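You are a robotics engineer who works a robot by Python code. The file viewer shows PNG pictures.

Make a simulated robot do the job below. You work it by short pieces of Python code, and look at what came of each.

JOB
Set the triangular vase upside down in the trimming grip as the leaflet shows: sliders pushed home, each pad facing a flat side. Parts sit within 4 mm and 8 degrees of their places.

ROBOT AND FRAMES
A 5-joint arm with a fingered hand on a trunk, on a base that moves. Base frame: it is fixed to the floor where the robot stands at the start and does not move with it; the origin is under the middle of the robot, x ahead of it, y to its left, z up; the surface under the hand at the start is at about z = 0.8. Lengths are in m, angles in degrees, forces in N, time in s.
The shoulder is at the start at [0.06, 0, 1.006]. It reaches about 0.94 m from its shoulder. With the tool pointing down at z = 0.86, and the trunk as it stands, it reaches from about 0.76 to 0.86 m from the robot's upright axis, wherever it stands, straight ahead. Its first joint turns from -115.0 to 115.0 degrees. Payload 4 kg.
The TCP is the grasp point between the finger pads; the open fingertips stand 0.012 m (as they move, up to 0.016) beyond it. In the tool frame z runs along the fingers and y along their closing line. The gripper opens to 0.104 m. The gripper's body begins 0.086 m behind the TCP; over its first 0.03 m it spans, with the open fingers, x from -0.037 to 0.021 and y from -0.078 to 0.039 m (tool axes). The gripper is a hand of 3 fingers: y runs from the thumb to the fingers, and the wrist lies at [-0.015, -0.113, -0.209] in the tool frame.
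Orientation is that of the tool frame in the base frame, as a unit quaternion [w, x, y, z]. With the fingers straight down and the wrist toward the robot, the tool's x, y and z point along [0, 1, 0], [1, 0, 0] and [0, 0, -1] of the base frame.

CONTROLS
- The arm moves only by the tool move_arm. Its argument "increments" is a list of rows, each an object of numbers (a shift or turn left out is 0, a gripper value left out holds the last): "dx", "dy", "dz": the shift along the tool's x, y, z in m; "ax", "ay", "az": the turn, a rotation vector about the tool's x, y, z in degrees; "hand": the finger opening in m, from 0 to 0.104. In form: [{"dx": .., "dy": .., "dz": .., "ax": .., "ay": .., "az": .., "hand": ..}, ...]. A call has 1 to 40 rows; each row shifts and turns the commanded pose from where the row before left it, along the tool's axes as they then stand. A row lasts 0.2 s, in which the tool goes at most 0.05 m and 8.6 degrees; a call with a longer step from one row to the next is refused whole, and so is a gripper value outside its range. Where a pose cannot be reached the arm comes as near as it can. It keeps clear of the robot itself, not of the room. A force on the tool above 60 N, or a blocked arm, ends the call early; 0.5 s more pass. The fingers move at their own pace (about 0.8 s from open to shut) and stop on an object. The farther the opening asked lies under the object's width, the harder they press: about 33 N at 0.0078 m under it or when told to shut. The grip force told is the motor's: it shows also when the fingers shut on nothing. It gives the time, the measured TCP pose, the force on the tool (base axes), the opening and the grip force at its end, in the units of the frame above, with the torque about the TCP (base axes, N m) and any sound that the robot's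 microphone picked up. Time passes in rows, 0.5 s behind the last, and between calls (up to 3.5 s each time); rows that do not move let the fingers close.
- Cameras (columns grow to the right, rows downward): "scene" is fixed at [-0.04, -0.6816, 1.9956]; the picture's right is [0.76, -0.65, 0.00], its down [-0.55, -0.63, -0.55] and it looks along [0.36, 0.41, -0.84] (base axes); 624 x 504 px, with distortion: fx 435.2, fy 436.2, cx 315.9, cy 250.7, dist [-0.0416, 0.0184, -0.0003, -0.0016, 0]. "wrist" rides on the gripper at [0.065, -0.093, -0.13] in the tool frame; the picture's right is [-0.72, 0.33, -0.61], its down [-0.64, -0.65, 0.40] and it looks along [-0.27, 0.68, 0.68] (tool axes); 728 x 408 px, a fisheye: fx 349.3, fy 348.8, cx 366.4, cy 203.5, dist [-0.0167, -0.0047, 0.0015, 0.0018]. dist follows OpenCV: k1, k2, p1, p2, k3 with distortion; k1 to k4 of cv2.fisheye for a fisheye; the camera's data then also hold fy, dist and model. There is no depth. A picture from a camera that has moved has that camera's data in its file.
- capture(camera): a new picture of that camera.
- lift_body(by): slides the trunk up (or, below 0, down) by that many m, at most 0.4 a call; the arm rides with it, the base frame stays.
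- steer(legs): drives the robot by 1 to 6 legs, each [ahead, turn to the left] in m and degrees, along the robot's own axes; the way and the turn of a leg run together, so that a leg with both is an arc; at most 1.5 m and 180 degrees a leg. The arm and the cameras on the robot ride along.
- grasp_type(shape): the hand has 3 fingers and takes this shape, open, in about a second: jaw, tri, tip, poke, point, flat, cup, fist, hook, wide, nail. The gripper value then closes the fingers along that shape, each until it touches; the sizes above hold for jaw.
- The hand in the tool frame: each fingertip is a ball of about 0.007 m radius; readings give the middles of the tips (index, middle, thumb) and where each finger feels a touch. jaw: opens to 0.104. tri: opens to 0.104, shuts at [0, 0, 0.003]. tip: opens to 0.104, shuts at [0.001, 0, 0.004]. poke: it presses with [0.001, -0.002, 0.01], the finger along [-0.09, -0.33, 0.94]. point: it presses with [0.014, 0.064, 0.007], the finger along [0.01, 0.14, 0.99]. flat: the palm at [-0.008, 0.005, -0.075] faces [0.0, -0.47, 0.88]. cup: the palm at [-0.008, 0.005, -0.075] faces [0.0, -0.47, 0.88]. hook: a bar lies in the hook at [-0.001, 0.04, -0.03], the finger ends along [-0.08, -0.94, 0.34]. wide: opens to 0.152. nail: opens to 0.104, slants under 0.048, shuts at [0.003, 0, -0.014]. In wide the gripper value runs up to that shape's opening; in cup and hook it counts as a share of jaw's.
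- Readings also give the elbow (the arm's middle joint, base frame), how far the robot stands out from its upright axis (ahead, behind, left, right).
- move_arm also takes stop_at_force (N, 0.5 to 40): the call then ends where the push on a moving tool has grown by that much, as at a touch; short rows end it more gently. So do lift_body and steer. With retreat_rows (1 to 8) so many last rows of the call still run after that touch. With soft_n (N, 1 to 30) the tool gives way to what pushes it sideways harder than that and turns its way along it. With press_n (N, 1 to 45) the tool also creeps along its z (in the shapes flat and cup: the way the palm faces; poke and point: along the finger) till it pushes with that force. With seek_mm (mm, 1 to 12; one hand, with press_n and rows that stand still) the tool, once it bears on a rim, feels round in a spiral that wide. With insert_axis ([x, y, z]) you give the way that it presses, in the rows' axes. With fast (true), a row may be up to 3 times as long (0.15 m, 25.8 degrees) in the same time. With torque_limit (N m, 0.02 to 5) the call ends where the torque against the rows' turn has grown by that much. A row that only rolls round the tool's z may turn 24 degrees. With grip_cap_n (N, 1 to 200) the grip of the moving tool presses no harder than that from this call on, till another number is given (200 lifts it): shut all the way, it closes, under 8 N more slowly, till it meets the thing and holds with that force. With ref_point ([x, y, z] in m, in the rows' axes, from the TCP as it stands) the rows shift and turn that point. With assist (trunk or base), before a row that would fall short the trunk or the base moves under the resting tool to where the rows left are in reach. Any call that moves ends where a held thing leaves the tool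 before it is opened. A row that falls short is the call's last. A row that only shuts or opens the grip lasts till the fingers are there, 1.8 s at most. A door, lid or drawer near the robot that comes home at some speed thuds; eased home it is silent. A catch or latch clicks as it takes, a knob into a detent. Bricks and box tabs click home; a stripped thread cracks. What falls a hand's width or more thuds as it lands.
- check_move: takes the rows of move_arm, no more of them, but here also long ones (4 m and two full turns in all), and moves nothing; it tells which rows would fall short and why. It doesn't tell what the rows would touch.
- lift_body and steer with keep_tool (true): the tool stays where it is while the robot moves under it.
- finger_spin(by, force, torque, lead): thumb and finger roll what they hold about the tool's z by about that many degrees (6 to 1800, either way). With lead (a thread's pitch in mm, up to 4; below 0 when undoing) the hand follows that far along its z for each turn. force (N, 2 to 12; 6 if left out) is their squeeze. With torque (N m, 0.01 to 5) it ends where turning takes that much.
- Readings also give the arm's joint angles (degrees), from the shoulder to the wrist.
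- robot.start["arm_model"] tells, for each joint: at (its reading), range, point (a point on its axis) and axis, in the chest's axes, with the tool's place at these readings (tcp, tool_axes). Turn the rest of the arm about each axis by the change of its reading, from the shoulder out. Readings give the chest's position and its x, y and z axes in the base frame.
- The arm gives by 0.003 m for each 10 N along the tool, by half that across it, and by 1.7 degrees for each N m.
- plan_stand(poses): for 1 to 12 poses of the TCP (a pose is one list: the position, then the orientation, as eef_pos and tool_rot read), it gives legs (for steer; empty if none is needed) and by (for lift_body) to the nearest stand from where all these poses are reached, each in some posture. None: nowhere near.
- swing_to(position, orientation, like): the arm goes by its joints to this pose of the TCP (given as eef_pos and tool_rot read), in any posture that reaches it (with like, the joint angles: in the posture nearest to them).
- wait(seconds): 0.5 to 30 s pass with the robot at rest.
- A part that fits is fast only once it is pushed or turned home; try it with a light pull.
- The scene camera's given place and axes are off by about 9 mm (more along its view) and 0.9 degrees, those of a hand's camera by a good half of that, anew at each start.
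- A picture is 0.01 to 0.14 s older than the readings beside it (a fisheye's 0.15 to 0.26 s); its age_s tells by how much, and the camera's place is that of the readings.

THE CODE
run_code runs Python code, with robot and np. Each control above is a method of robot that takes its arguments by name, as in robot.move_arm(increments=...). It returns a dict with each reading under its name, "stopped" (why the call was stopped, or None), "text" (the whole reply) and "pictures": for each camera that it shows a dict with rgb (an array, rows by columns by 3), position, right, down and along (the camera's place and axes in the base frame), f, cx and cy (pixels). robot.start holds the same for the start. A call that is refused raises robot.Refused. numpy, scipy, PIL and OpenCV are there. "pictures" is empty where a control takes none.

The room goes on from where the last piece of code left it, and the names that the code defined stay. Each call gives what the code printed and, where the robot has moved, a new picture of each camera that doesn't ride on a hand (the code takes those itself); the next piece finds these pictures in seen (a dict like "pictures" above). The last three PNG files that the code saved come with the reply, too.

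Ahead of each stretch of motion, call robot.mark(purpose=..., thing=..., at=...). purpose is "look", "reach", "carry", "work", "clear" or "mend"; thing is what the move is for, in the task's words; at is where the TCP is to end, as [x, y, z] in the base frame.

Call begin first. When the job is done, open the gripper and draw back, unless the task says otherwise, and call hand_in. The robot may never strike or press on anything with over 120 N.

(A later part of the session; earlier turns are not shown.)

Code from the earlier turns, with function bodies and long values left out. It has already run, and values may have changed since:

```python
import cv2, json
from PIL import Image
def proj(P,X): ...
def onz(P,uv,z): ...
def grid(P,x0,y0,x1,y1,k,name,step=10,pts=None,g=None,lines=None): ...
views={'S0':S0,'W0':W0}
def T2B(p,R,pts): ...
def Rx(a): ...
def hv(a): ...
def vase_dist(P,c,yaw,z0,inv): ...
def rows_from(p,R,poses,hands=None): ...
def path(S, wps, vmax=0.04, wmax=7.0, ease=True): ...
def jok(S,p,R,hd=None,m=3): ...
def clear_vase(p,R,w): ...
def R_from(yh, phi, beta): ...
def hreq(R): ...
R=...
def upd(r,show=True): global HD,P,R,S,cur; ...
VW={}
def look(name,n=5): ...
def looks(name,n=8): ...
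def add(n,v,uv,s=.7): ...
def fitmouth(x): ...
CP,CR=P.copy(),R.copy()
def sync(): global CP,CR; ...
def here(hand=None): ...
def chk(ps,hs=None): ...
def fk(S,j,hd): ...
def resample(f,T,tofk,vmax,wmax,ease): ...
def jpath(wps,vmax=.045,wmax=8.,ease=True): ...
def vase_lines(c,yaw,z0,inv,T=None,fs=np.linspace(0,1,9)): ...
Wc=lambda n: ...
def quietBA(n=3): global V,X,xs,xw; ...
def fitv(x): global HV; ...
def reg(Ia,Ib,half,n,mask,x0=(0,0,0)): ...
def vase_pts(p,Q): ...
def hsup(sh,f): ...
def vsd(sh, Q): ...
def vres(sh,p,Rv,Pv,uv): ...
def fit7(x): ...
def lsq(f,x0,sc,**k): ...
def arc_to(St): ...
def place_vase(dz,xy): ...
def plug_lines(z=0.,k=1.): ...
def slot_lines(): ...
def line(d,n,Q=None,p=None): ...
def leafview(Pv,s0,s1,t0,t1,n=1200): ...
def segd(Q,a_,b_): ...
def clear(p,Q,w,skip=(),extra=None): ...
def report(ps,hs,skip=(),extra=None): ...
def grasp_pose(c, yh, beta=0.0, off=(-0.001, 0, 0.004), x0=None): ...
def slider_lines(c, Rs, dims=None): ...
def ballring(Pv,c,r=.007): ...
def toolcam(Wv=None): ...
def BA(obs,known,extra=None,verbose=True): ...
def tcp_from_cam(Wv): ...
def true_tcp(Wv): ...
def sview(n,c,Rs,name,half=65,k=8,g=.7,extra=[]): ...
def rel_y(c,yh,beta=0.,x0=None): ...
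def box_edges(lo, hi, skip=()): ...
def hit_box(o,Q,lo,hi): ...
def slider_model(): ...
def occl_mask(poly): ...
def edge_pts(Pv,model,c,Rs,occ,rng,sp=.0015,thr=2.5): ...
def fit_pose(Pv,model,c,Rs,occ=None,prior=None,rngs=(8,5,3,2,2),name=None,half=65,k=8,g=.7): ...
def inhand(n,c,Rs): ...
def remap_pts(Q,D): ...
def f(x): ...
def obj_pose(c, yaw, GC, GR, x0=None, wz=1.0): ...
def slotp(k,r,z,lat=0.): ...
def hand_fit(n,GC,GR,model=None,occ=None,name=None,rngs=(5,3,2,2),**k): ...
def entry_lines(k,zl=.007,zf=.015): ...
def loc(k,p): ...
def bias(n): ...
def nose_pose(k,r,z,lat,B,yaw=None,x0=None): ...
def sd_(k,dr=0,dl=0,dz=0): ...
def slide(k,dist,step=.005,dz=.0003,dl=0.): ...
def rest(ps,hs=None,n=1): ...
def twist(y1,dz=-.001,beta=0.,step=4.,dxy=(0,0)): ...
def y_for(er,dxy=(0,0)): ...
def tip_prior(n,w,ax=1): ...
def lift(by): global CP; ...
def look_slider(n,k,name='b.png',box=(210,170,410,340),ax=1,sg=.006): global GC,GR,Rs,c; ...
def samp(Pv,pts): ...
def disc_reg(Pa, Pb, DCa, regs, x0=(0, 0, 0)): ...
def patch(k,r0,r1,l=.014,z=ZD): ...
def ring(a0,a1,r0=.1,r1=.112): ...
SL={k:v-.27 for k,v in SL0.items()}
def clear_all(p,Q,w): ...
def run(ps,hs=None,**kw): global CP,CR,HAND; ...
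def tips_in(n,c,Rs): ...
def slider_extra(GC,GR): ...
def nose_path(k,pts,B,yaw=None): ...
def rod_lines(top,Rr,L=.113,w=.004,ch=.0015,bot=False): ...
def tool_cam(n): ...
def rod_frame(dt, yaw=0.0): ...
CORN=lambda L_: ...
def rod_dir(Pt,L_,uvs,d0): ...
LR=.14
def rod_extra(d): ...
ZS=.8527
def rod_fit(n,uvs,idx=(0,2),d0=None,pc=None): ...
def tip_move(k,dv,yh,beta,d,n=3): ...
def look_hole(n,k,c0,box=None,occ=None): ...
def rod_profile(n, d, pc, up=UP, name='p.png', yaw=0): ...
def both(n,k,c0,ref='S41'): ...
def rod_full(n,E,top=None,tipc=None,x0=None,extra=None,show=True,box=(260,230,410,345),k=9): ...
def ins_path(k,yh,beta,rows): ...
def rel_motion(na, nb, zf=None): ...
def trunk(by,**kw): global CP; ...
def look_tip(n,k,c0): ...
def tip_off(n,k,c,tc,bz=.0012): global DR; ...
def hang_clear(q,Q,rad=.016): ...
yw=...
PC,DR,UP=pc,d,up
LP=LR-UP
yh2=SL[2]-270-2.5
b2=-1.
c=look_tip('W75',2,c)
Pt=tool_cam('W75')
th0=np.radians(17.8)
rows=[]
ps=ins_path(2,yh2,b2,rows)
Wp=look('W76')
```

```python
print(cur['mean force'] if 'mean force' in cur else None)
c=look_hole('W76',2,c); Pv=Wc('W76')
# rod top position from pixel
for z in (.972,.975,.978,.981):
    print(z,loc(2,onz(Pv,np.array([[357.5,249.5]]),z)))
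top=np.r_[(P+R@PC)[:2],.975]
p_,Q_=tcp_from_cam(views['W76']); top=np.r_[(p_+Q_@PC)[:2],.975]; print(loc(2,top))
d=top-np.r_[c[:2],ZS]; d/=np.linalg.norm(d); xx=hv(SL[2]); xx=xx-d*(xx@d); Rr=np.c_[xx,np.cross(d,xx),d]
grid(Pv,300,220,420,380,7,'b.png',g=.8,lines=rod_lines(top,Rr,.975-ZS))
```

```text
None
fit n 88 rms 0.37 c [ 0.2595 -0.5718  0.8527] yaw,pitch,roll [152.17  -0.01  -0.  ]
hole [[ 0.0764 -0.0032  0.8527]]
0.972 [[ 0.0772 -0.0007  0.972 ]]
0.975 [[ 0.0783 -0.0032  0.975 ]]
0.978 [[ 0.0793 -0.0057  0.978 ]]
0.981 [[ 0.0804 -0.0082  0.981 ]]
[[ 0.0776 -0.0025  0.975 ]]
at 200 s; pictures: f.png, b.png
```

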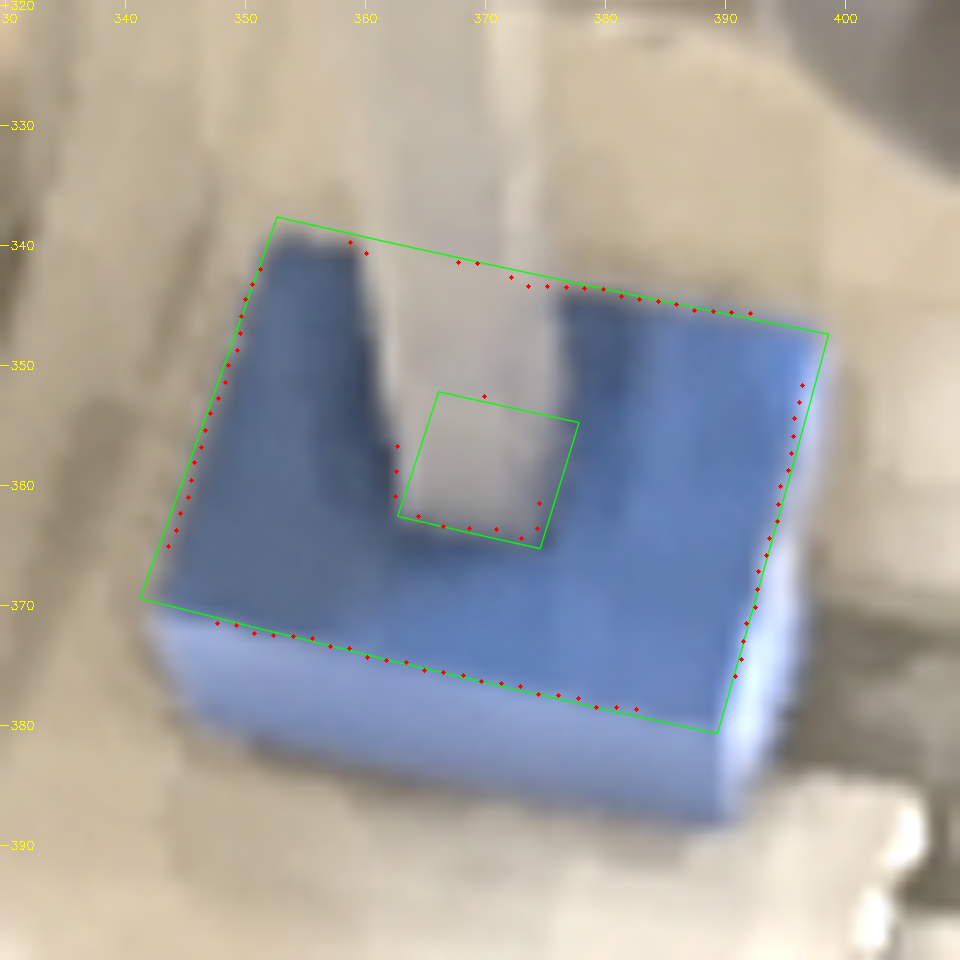

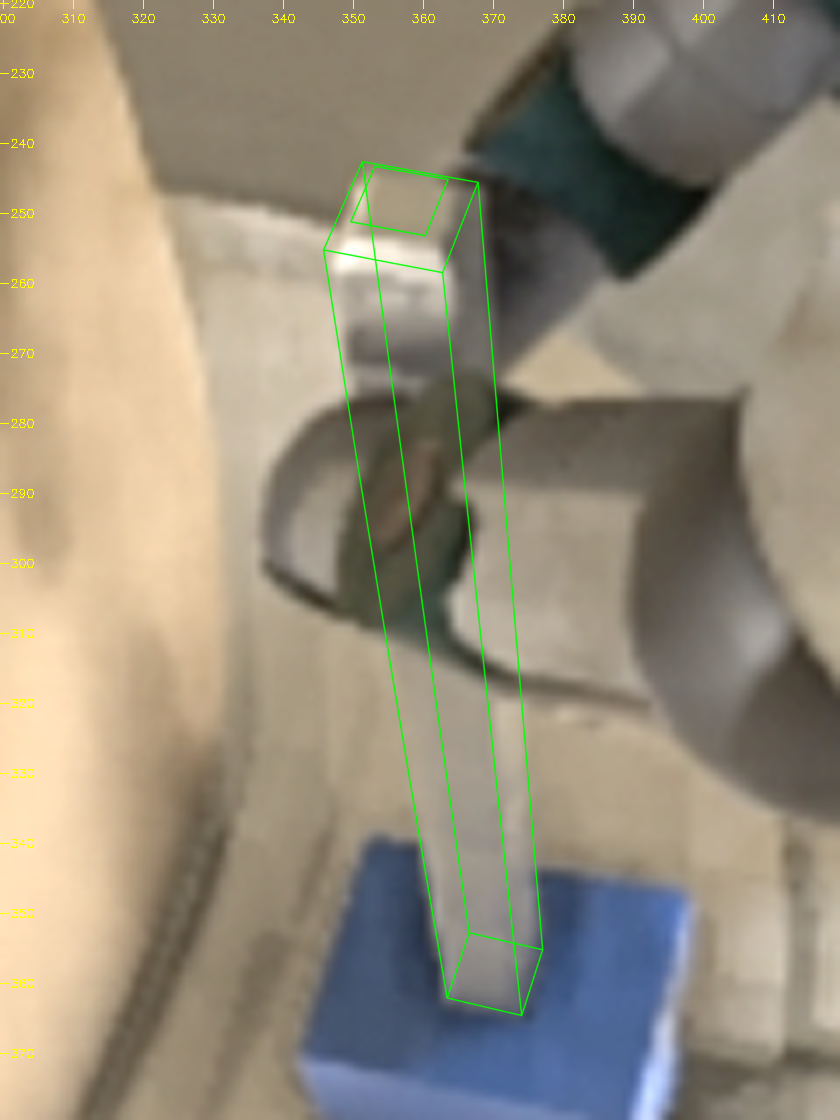

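```python
print(list(views.keys())); print(list(VW.keys()))
PP={1:(.643,-.152,4),2:(.616,-.232,-65),3:(.580,-.323,-40)}
for n,v in views.items():
    try:
        Pv=Wc(n)
    except Exception as e:
        continue
    pts=np.array([[a,b,.825] for a,b,_ in PP.values()]); u=proj(Pv,pts); d=np.linalg.norm(pts-Pv['position'],axis=1); fw=(pts-Pv['position'])@Pv['along']
    ok=[(0<x<728 and 0<y<408 and f_>0) for (x,y),f_ in zip(u,fw)]
    if any(ok) and d[ok].min()<.42: print(n,Pv['position'].round(3),[(tuple(u_.round().astype(int)),round(d_,2)) if o else None for u_,d_,o in zip(u,d,ok)])
```

```text
['S0', 'W0', 'W1', 'W2', 'W3', 'W4', 'W5', 'W6', 'W7', 'W8', 'W9', 'W10', 'W11', 'W12', 'W13', 'W14', 'W15', 'W16', 'W17', 'W18', 'W19', 'W19b', 'W20', 'W21', 'W22', 'W23', 'W24', 'W25', 'W26', 'W27', 'w46', 'W28', 'W29', 'W30', 'W31', 'W32', 'W33', 'W34', 'W35', 'W36', 'W37', 'W38', 'W39', 'W40', 'W41', 'W42', 'W43', 'W44', 'W45', 'W46', 'W47', 'W48', 'W49', 'W49b', 'W50', 'W51', 'W52', 'W53', 'W54', 'W55', 'W56', 'W57', 'W58', 'W59', 'W60', 'W61', 'W62', 'W63', 'W64', 'W65', 'W66', 'W67', 'W68', 'W69', 'W70', 'W71', 'W72', 'W73', 'W74', 'W75', 'W76']
['S1', 'S2', 'S4', 'S5', 'S7', 'S8', 'S10', 'S16', 'S17', 'S18', 'S27', 's46', 'S30', 'S31', 'S32', 'S41', 'S44', 'S50', 'SW51', 'SW52', 'SW53', 'SW54', 'SW55', 'SW56', 'S59', 'S68', 'S71', 'S74']
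W4 [ 0.301 -0.11   0.962] [((np.int64(267), np.int64(400)), np.float64(0.37)), ((np.int64(311), np.int64(335)), np.float64(0.36)), ((np.int64(362), np.int64(259)), np.float64(0.38))]
W5 [ 0.301 -0.109  0.962] [((np.int64(267), np.int64(400)), np.float64(0.37)), ((np.int64(311), np.int64(334)), np.float64(0.36)), ((np.int64(362), np.int64(259)), np.float64(0.38))]
W6 [ 0.302 -0.109  1.   ] [None, ((np.int64(342), np.int64(354)), np.float64(0.38)), ((np.int64(390), np.int64(280)), np.float64(0.39))]
W11 [ 0.661 -0.11   1.004] [((np.int64(125), np.int64(407)), np.float64(0.18)), None, None]
W21 [ 0.407 -0.102  0.962] [((np.int64(358), np.int64(190)), np.float64(0.28)), ((np.int64(363), np.int64(295)), np.float64(0.28)), ((np.int64(366), np.int64(404)), np.float64(0.31))]
W22 [ 0.413 -0.114  0.93 ] [((np.int64(391), np.int64(161)), np.float64(0.26)), ((np.int64(399), np.int64(276)), np.float64(0.26)), ((np.int64(402), np.int64(395)), np.float64(0.29))]
W23 [ 0.487 -0.131  0.986] [((np.int64(231), np.int64(218)), np.float64(0.22)), ((np.int64(360), np.int64(201)), np.float64(0.23)), ((np.int64(487), np.int64(190)), np.float64(0.27))]
W24 [ 0.487 -0.131  0.985] [((np.int64(231), np.int64(217)), np.float64(0.22)), ((np.int64(360), np.int64(201)), np.float64(0.23)), ((np.int64(487), np.int64(190)), np.float64(0.27))]
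W32 [ 0.506 -0.025  1.037] [((np.int64(437), np.int64(236)), np.float64(0.28)), ((np.int64(475), np.int64(318)), np.float64(0.32)), ((np.int64(503), np.int64(393)), np.float64(0.37))]
W33 [ 0.507 -0.017  0.988] [((np.int64(479), np.int64(250)), np.float64(0.25)), ((np.int64(517), np.int64(338)), np.float64(0.29)), None]
W34 [ 0.505 -0.019  0.987] [((np.int64(477), np.int64(243)), np.float64(0.25)), ((np.int64(517), np.int64(332)), np.float64(0.29)), None]
W35 [ 0.528 -0.022  0.995] [((np.int64(467), np.int64(196)), np.float64(0.24)), ((np.int64(538), np.int64(265)), np.float64(0.28)), ((np.int64(590), np.int64(326)), np.float64(0.35))]
W36 [ 0.527 -0.03   1.038] [((np.int64(423), np.int64(204)), np.float64(0.27)), ((np.int64(493), np.int64(264)), np.float64(0.31)), ((np.int64(550), np.int64(321)), np.float64(0.37))]
W41 [ 0.615 -0.216  1.131] [((np.int64(85), np.int64(271)), np.float64(0.31)), ((np.int64(163), np.int64(334)), np.float64(0.31)), ((np.int64(257), np.int64(397)), np.float64(0.33))]
W42 [ 0.629 -0.223  1.08 ] [((np.int64(59), np.int64(273)), np.float64(0.27)), ((np.int64(152), np.int64(350)), np.float64(0.26)), None]
W43 [ 0.63  -0.224  1.081] [((np.int64(58), np.int64(275)), np.float64(0.27)), ((np.int64(151), np.int64(351)), np.float64(0.26)), None]
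W44 [ 0.626 -0.223  1.13 ] [((np.int64(72), np.int64(279)), np.float64(0.31)), ((np.int64(151), np.int64(343)), np.float64(0.31)), ((np.int64(246), np.int64(407)), np.float64(0.32))]
W59 [ 0.594 -0.25   1.103] [((np.int64(8), np.int64(243)), np.float64(0.3)), ((np.int64(84), np.int64(320)), np.float64(0.28)), ((np.int64(188), np.int64(401)), np.float64(0.29))]
W60 [ 0.593 -0.249  1.061] [None, ((np.int64(83), np.int64(313)), np.float64(0.24)), ((np.int64(205), np.int64(406)), np.float64(0.25))]
W61 [ 0.593 -0.251  1.111] [((np.int64(9), np.int64(244)), np.float64(0.31)), ((np.int64(83), np.int64(318)), np.float64(0.29)), ((np.int64(184), np.int64(398)), np.float64(0.3))]
W68 [ 0.581 -0.287  1.104] [None, ((np.int64(38), np.int64(267)), np.float64(0.29)), ((np.int64(133), np.int64(357)), np.float64(0.28))]
W69 [ 0.585 -0.287  1.058] [None, ((np.int64(27), np.int64(258)), np.float64(0.24)), ((np.int64(140), np.int64(366)), np.float64(0.24))]
W70 [ 0.58  -0.286  1.109] [None, ((np.int64(40), np.int64(266)), np.float64(0.29)), ((np.int64(133), np.int64(355)), np.float64(0.29))]
at 200 s; pictures: none, as the robot has not moved
```

```python
def crop(Pv,p,half=40,k=8,g=.8,lines=None,pts=None):
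    u=proj(Pv,np.array(p,float)[None])[0].astype(int); H_,W_=Pv['rgb'].shape[:2]
    x0=int(np.clip(u[0]-half,0,W_-2*half)); y0=int(np.clip(u[1]-half,0,H_-2*half))
    grid(Pv,x0,y0,x0+2*half,y0+2*half,k,'_t.png',g=g,lines=lines,pts=pts); return np.array(Image.open('_t.png'))
def padc(i): a,b,y=PP[i]; return np.array([a,b,.821])+.012*hv(y)
Image.fromarray(np.hstack([crop(Wc('W24'),padc(i),45,7) for i in(1,2,3)])).save('a.png')
Image.fromarray(np.hstack([crop(Wc('W41'),padc(i),45,7) for i in(1,2,3)])).save('b.png')
Image.fromarray(np.hstack([crop(Wc('W22'),padc(i),45,7) for i in(1,2,3)])).save('c.png')
```

```text
at 200 s; pictures: b.png, _t.png, c.png
```

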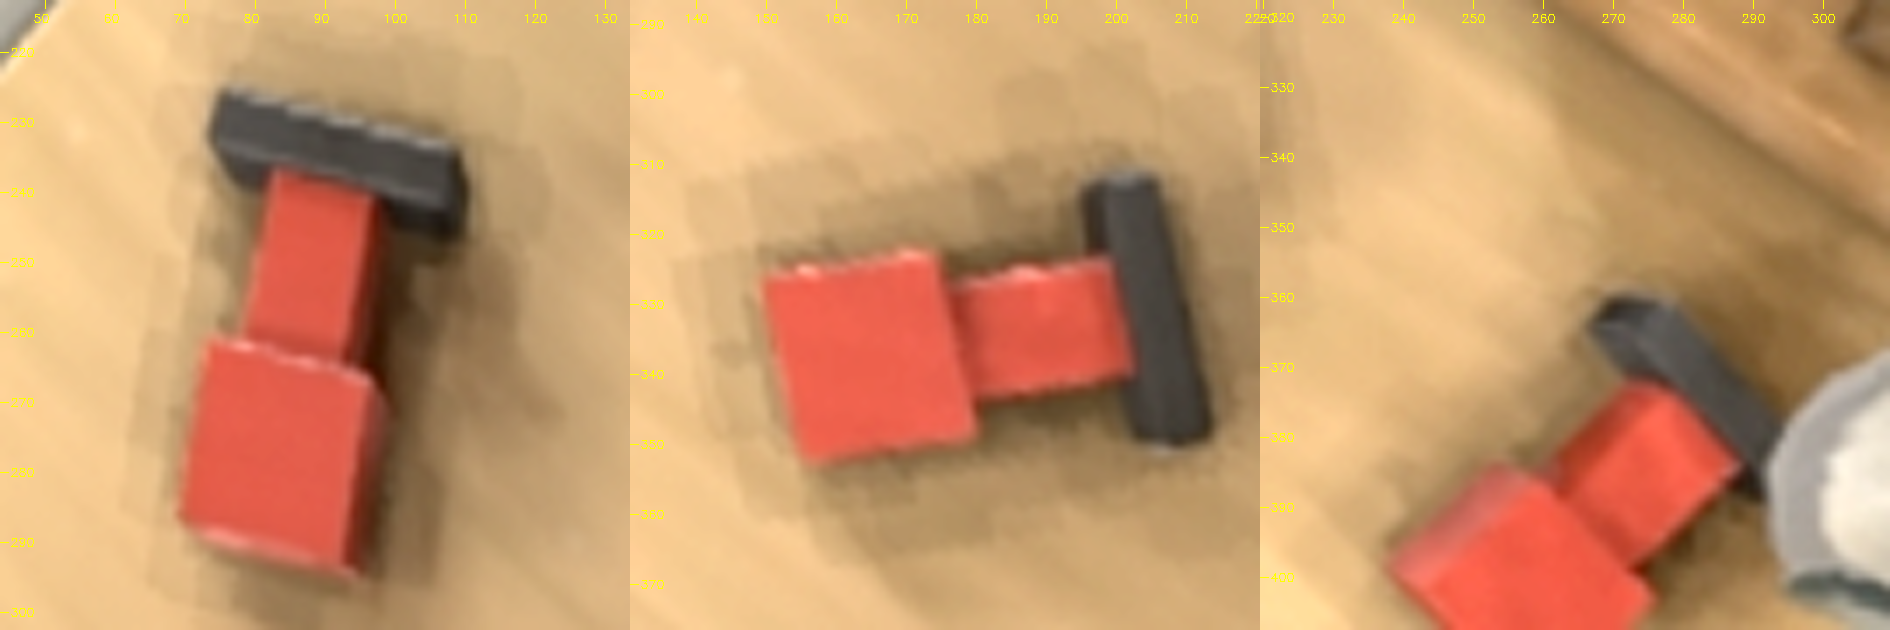

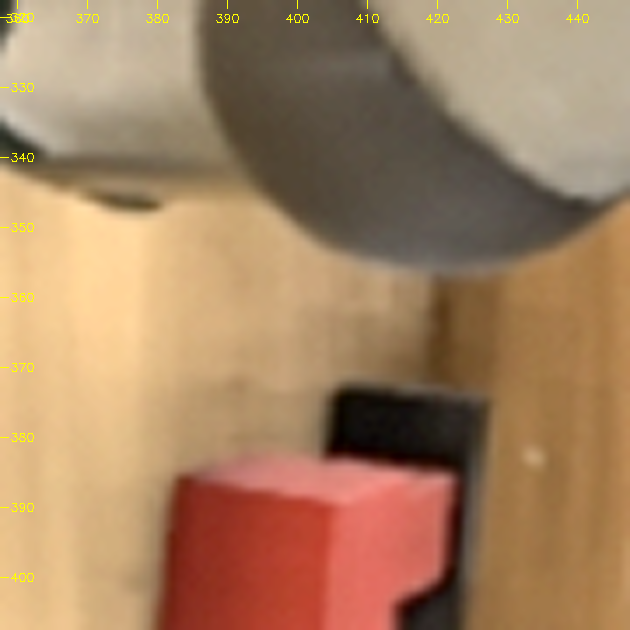

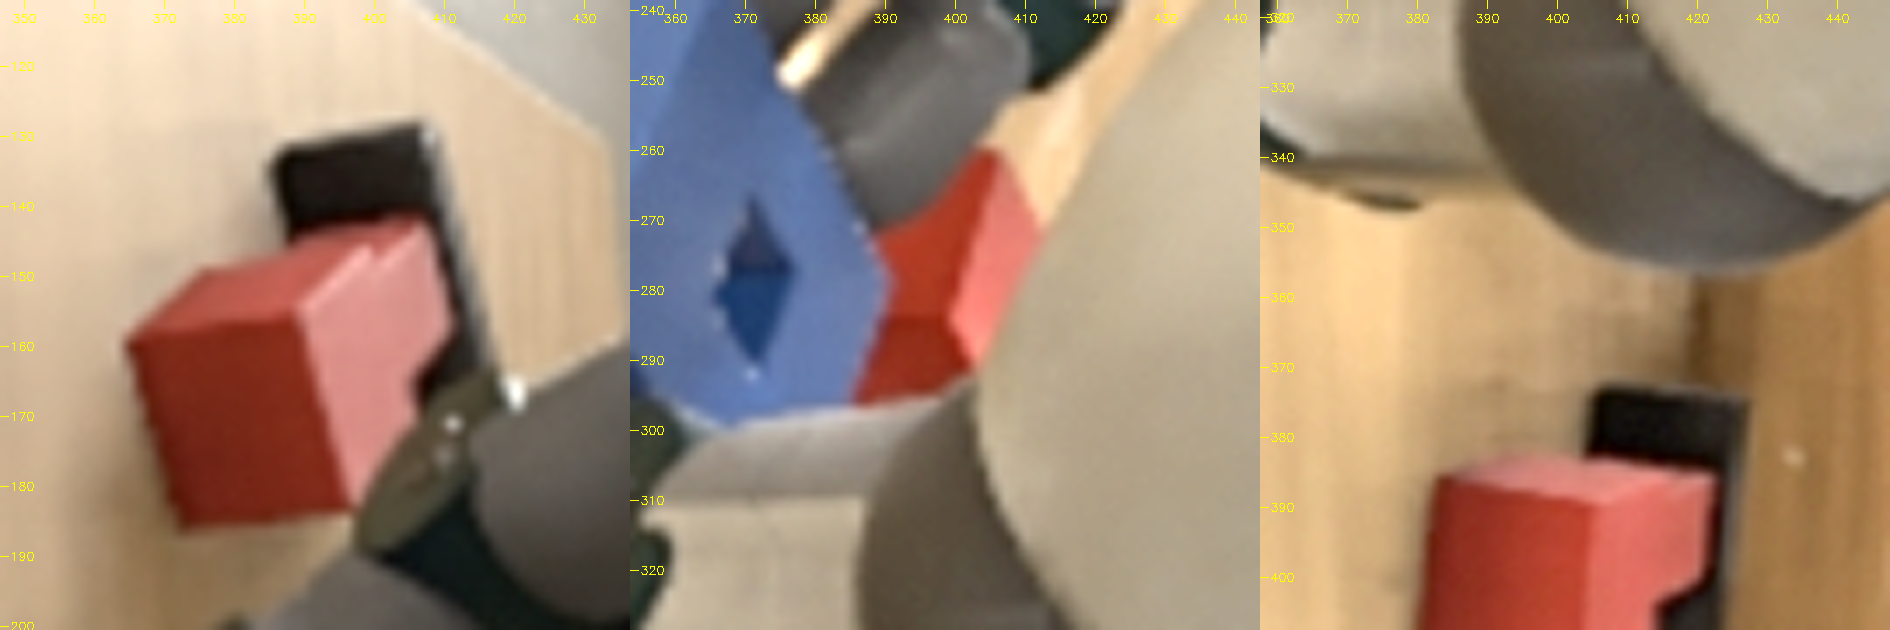

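```python
def crop(Pv,p,half=40,k=8,g=.8,lines=None,pts=None):
    u=proj(Pv,np.array(p,float)[None])[0].astype(int); H_,W_=Pv['rgb'].shape[:2]
    x0=int(np.clip(u[0]-half,0,W_-2*half)); y0=int(np.clip(u[1]-half,0,H_-2*half))
    grid(Pv,x0,y0,x0+2*half,y0+2*half,k,'_t.bmp',g=g,lines=lines,pts=pts); return np.array(Image.open('_t.bmp'))
def sheet(items,name,half=45,k=5,cols=3,L=None):
    ims=[crop(Wc(n) if isinstance(n,str) else n,padc(i),half,k,lines=None if L is None else L(n,i)) for n,i in items]
    for im,(n,i) in zip(ims,items): cv2.putText(im,'%s P%d'%(n if isinstance(n,str) else 'S',i),(40,im.shape[0]-10),0,.6,(0,255,255),2)
    while len(ims)%cols: ims.append(np.zeros_like(ims[0]))
    Image.fromarray(np.vstack([np.hstack(ims[j:j+cols]) for j in range(0,len(ims),cols)])).save(name)
sheet([(n,i) for n in('W24','W21','W4') for i in(1,2,3)],'a.png')
sheet([(n,i) for n in('W32','W35','W36') for i in(1,2,3)],'b.png')
sheet([('W42',1),('W42',2),('W60',2),('W69',2),('W69',3),('W70',3),('W68',3),('W61',3),('W11',1)],'c.png')
```

```text
at 200 s; pictures: a.png, b.png, c.png
```

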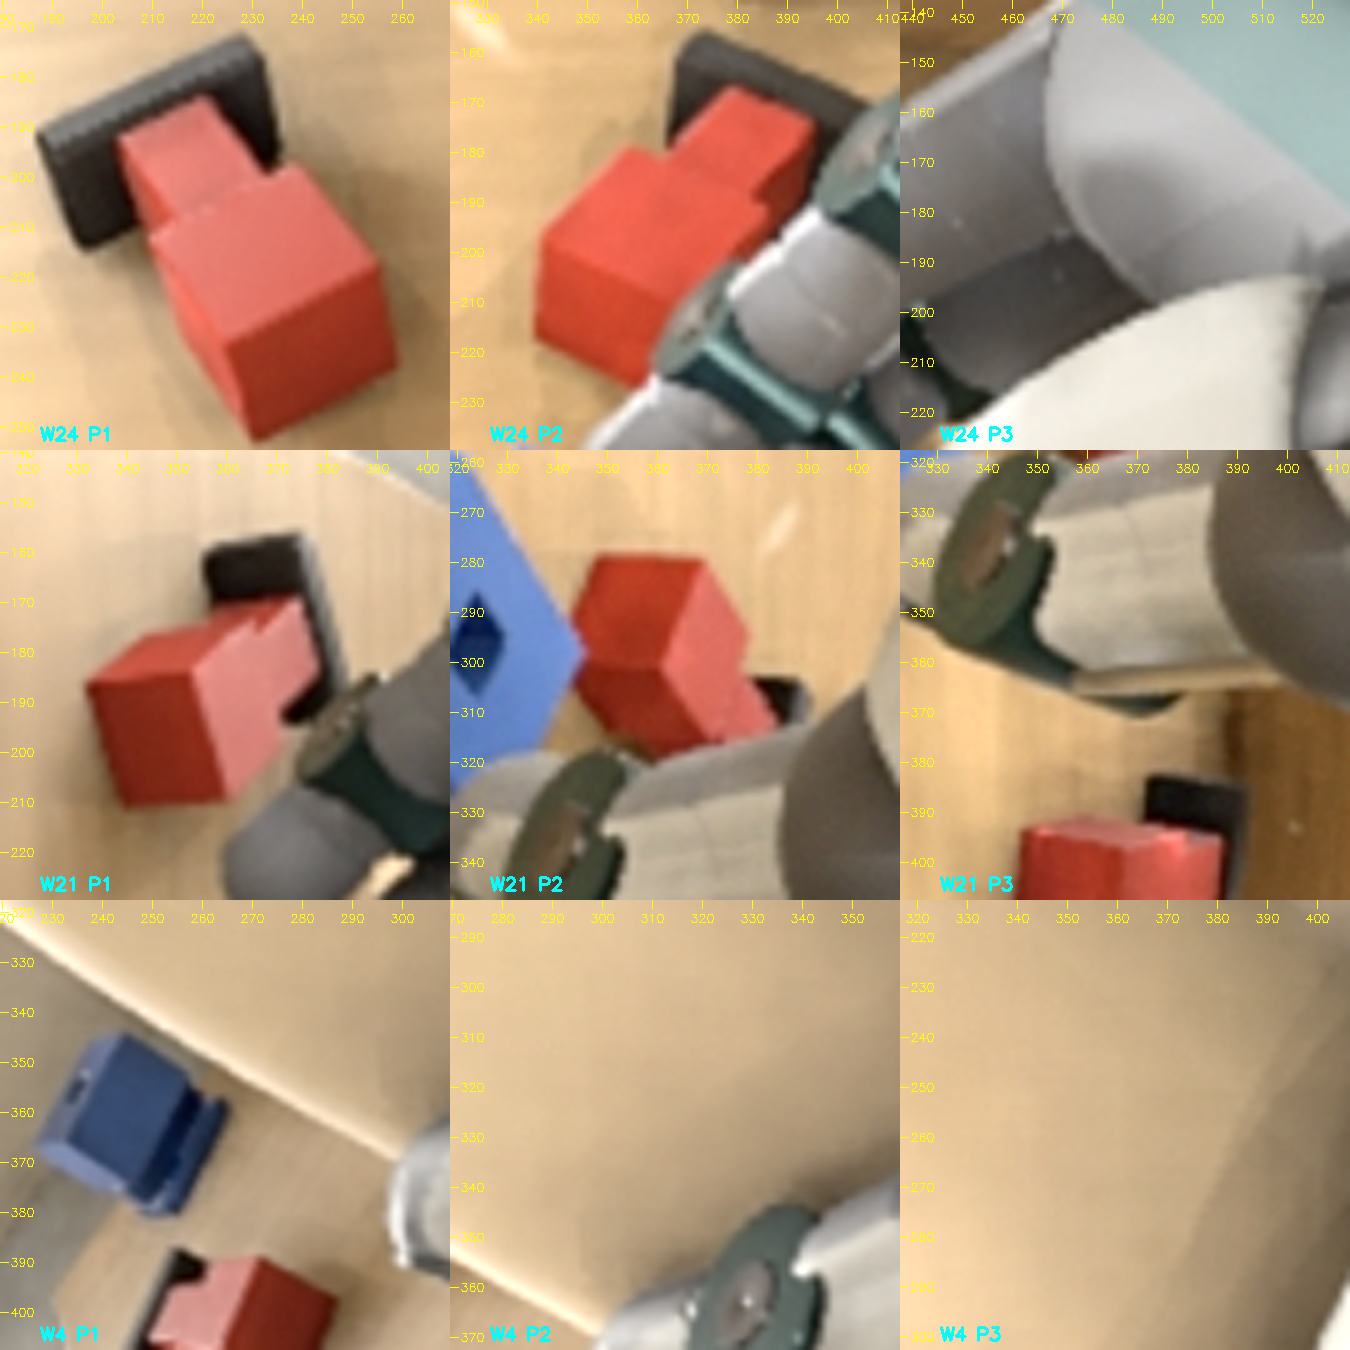

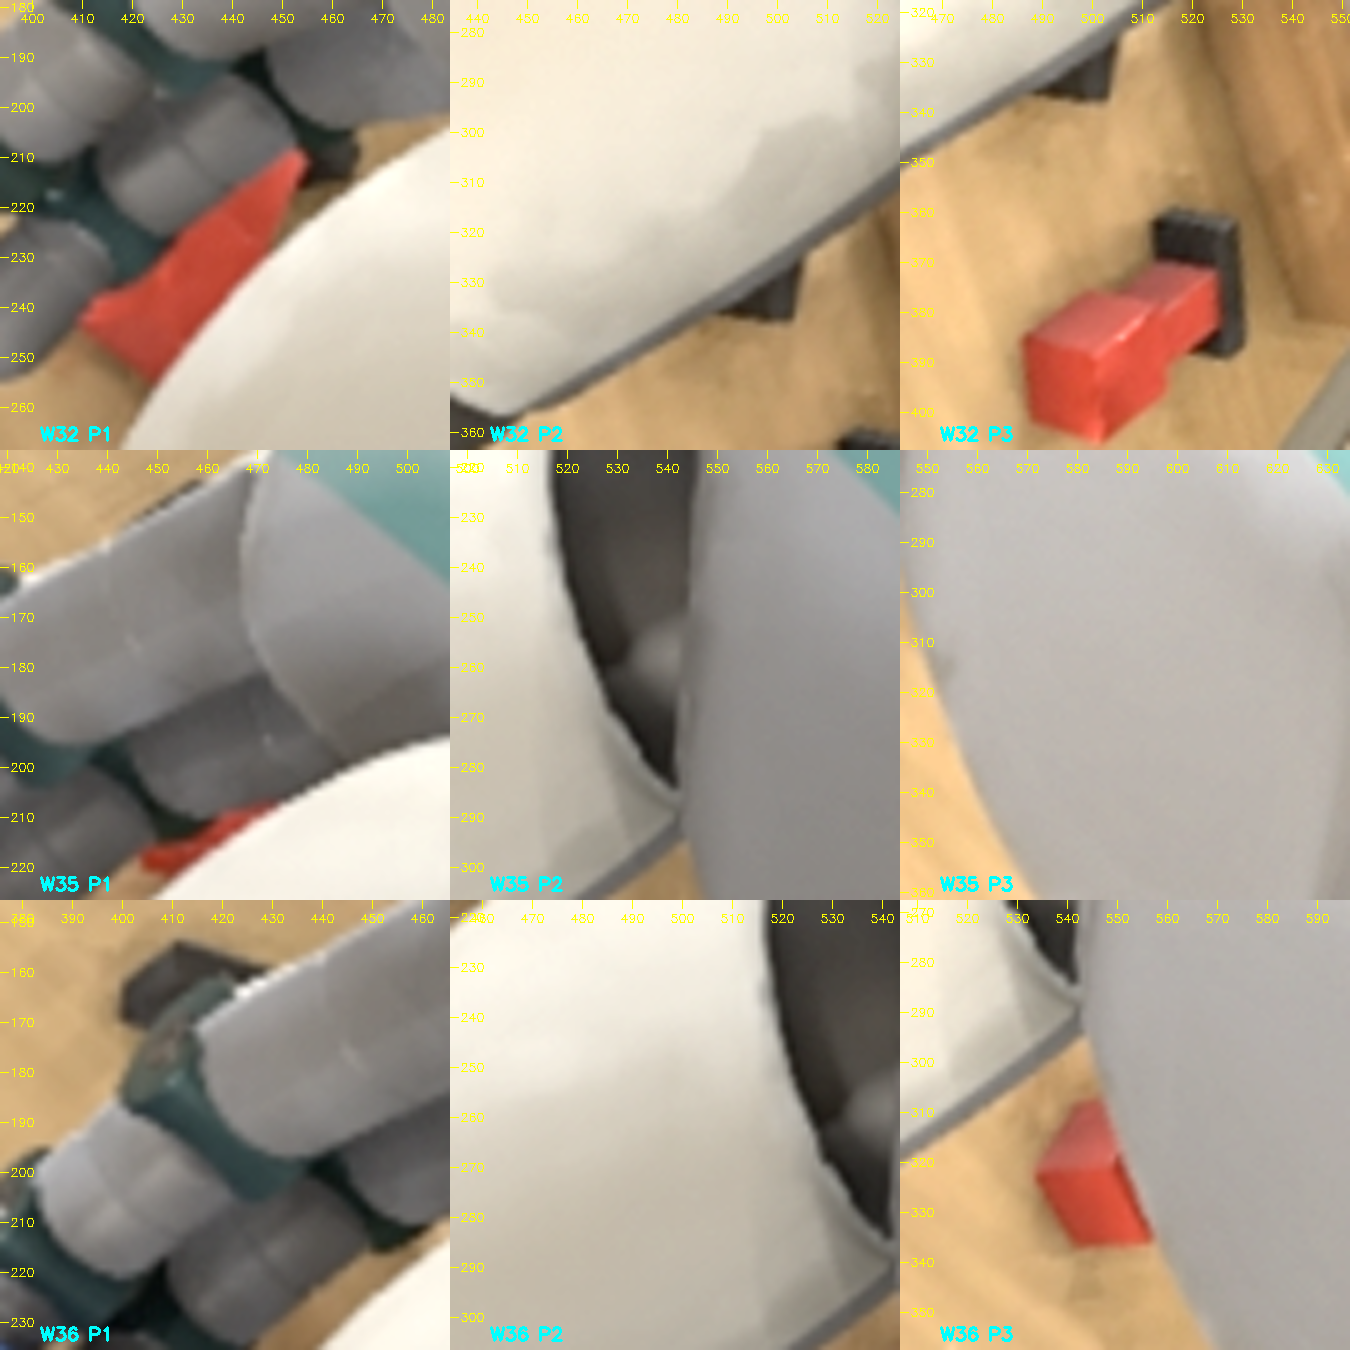

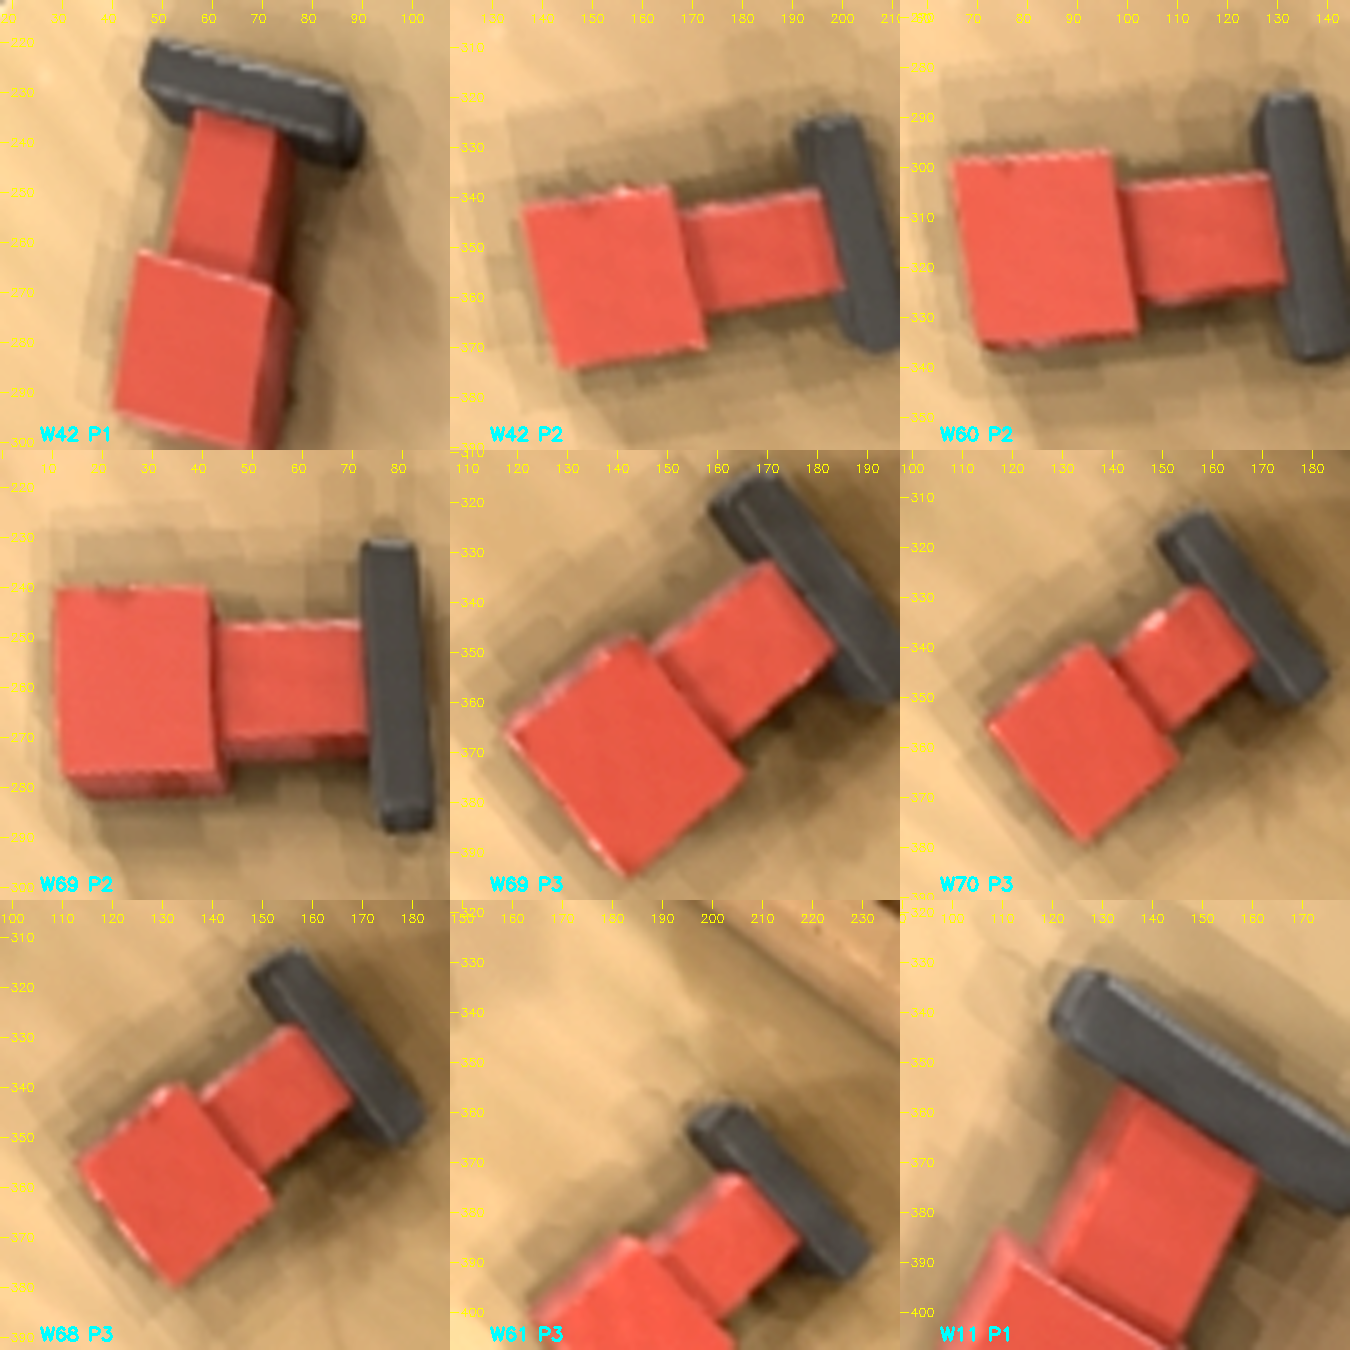

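```python
PD=dict(a=.0105,H=.020,n=.007,n0=.004,n1=.018,x0=.0305,x1=.0365,pw=.016,p0=.001,p1=.021)
def pad_boxes(D=None):
    D=PD if D is None else D
    return [([-D['a'],-D['a'],0],[D['a'],D['a'],D['H']]),([D['a'],-D['n'],D['n0']],[D['x0'],D['n'],D['n1']]),([D['x0'],-D['pw'],D['p0']],[D['x1'],D['pw'],D['p1']])]
def pad_lines(c,Rs,D=None):
    return [T2B(c,Rs,np.array([a_,b_])) for lo,hi in pad_boxes(D) for a_,b_,_ in box_edges(lo,hi)]
g=grid(Wc('W24'),180,160,275,262,12,'a.png',g=.8,step=5)
g=grid(Wc('W21'),325,148,400,220,14,'b.png',g=.8,step=5)
g=grid(Wc('W69'),2,222,96,296,12,'c.png',g=.8,step=5)
```

```text
at 200 s; pictures: a.png, b.png, c.png
```

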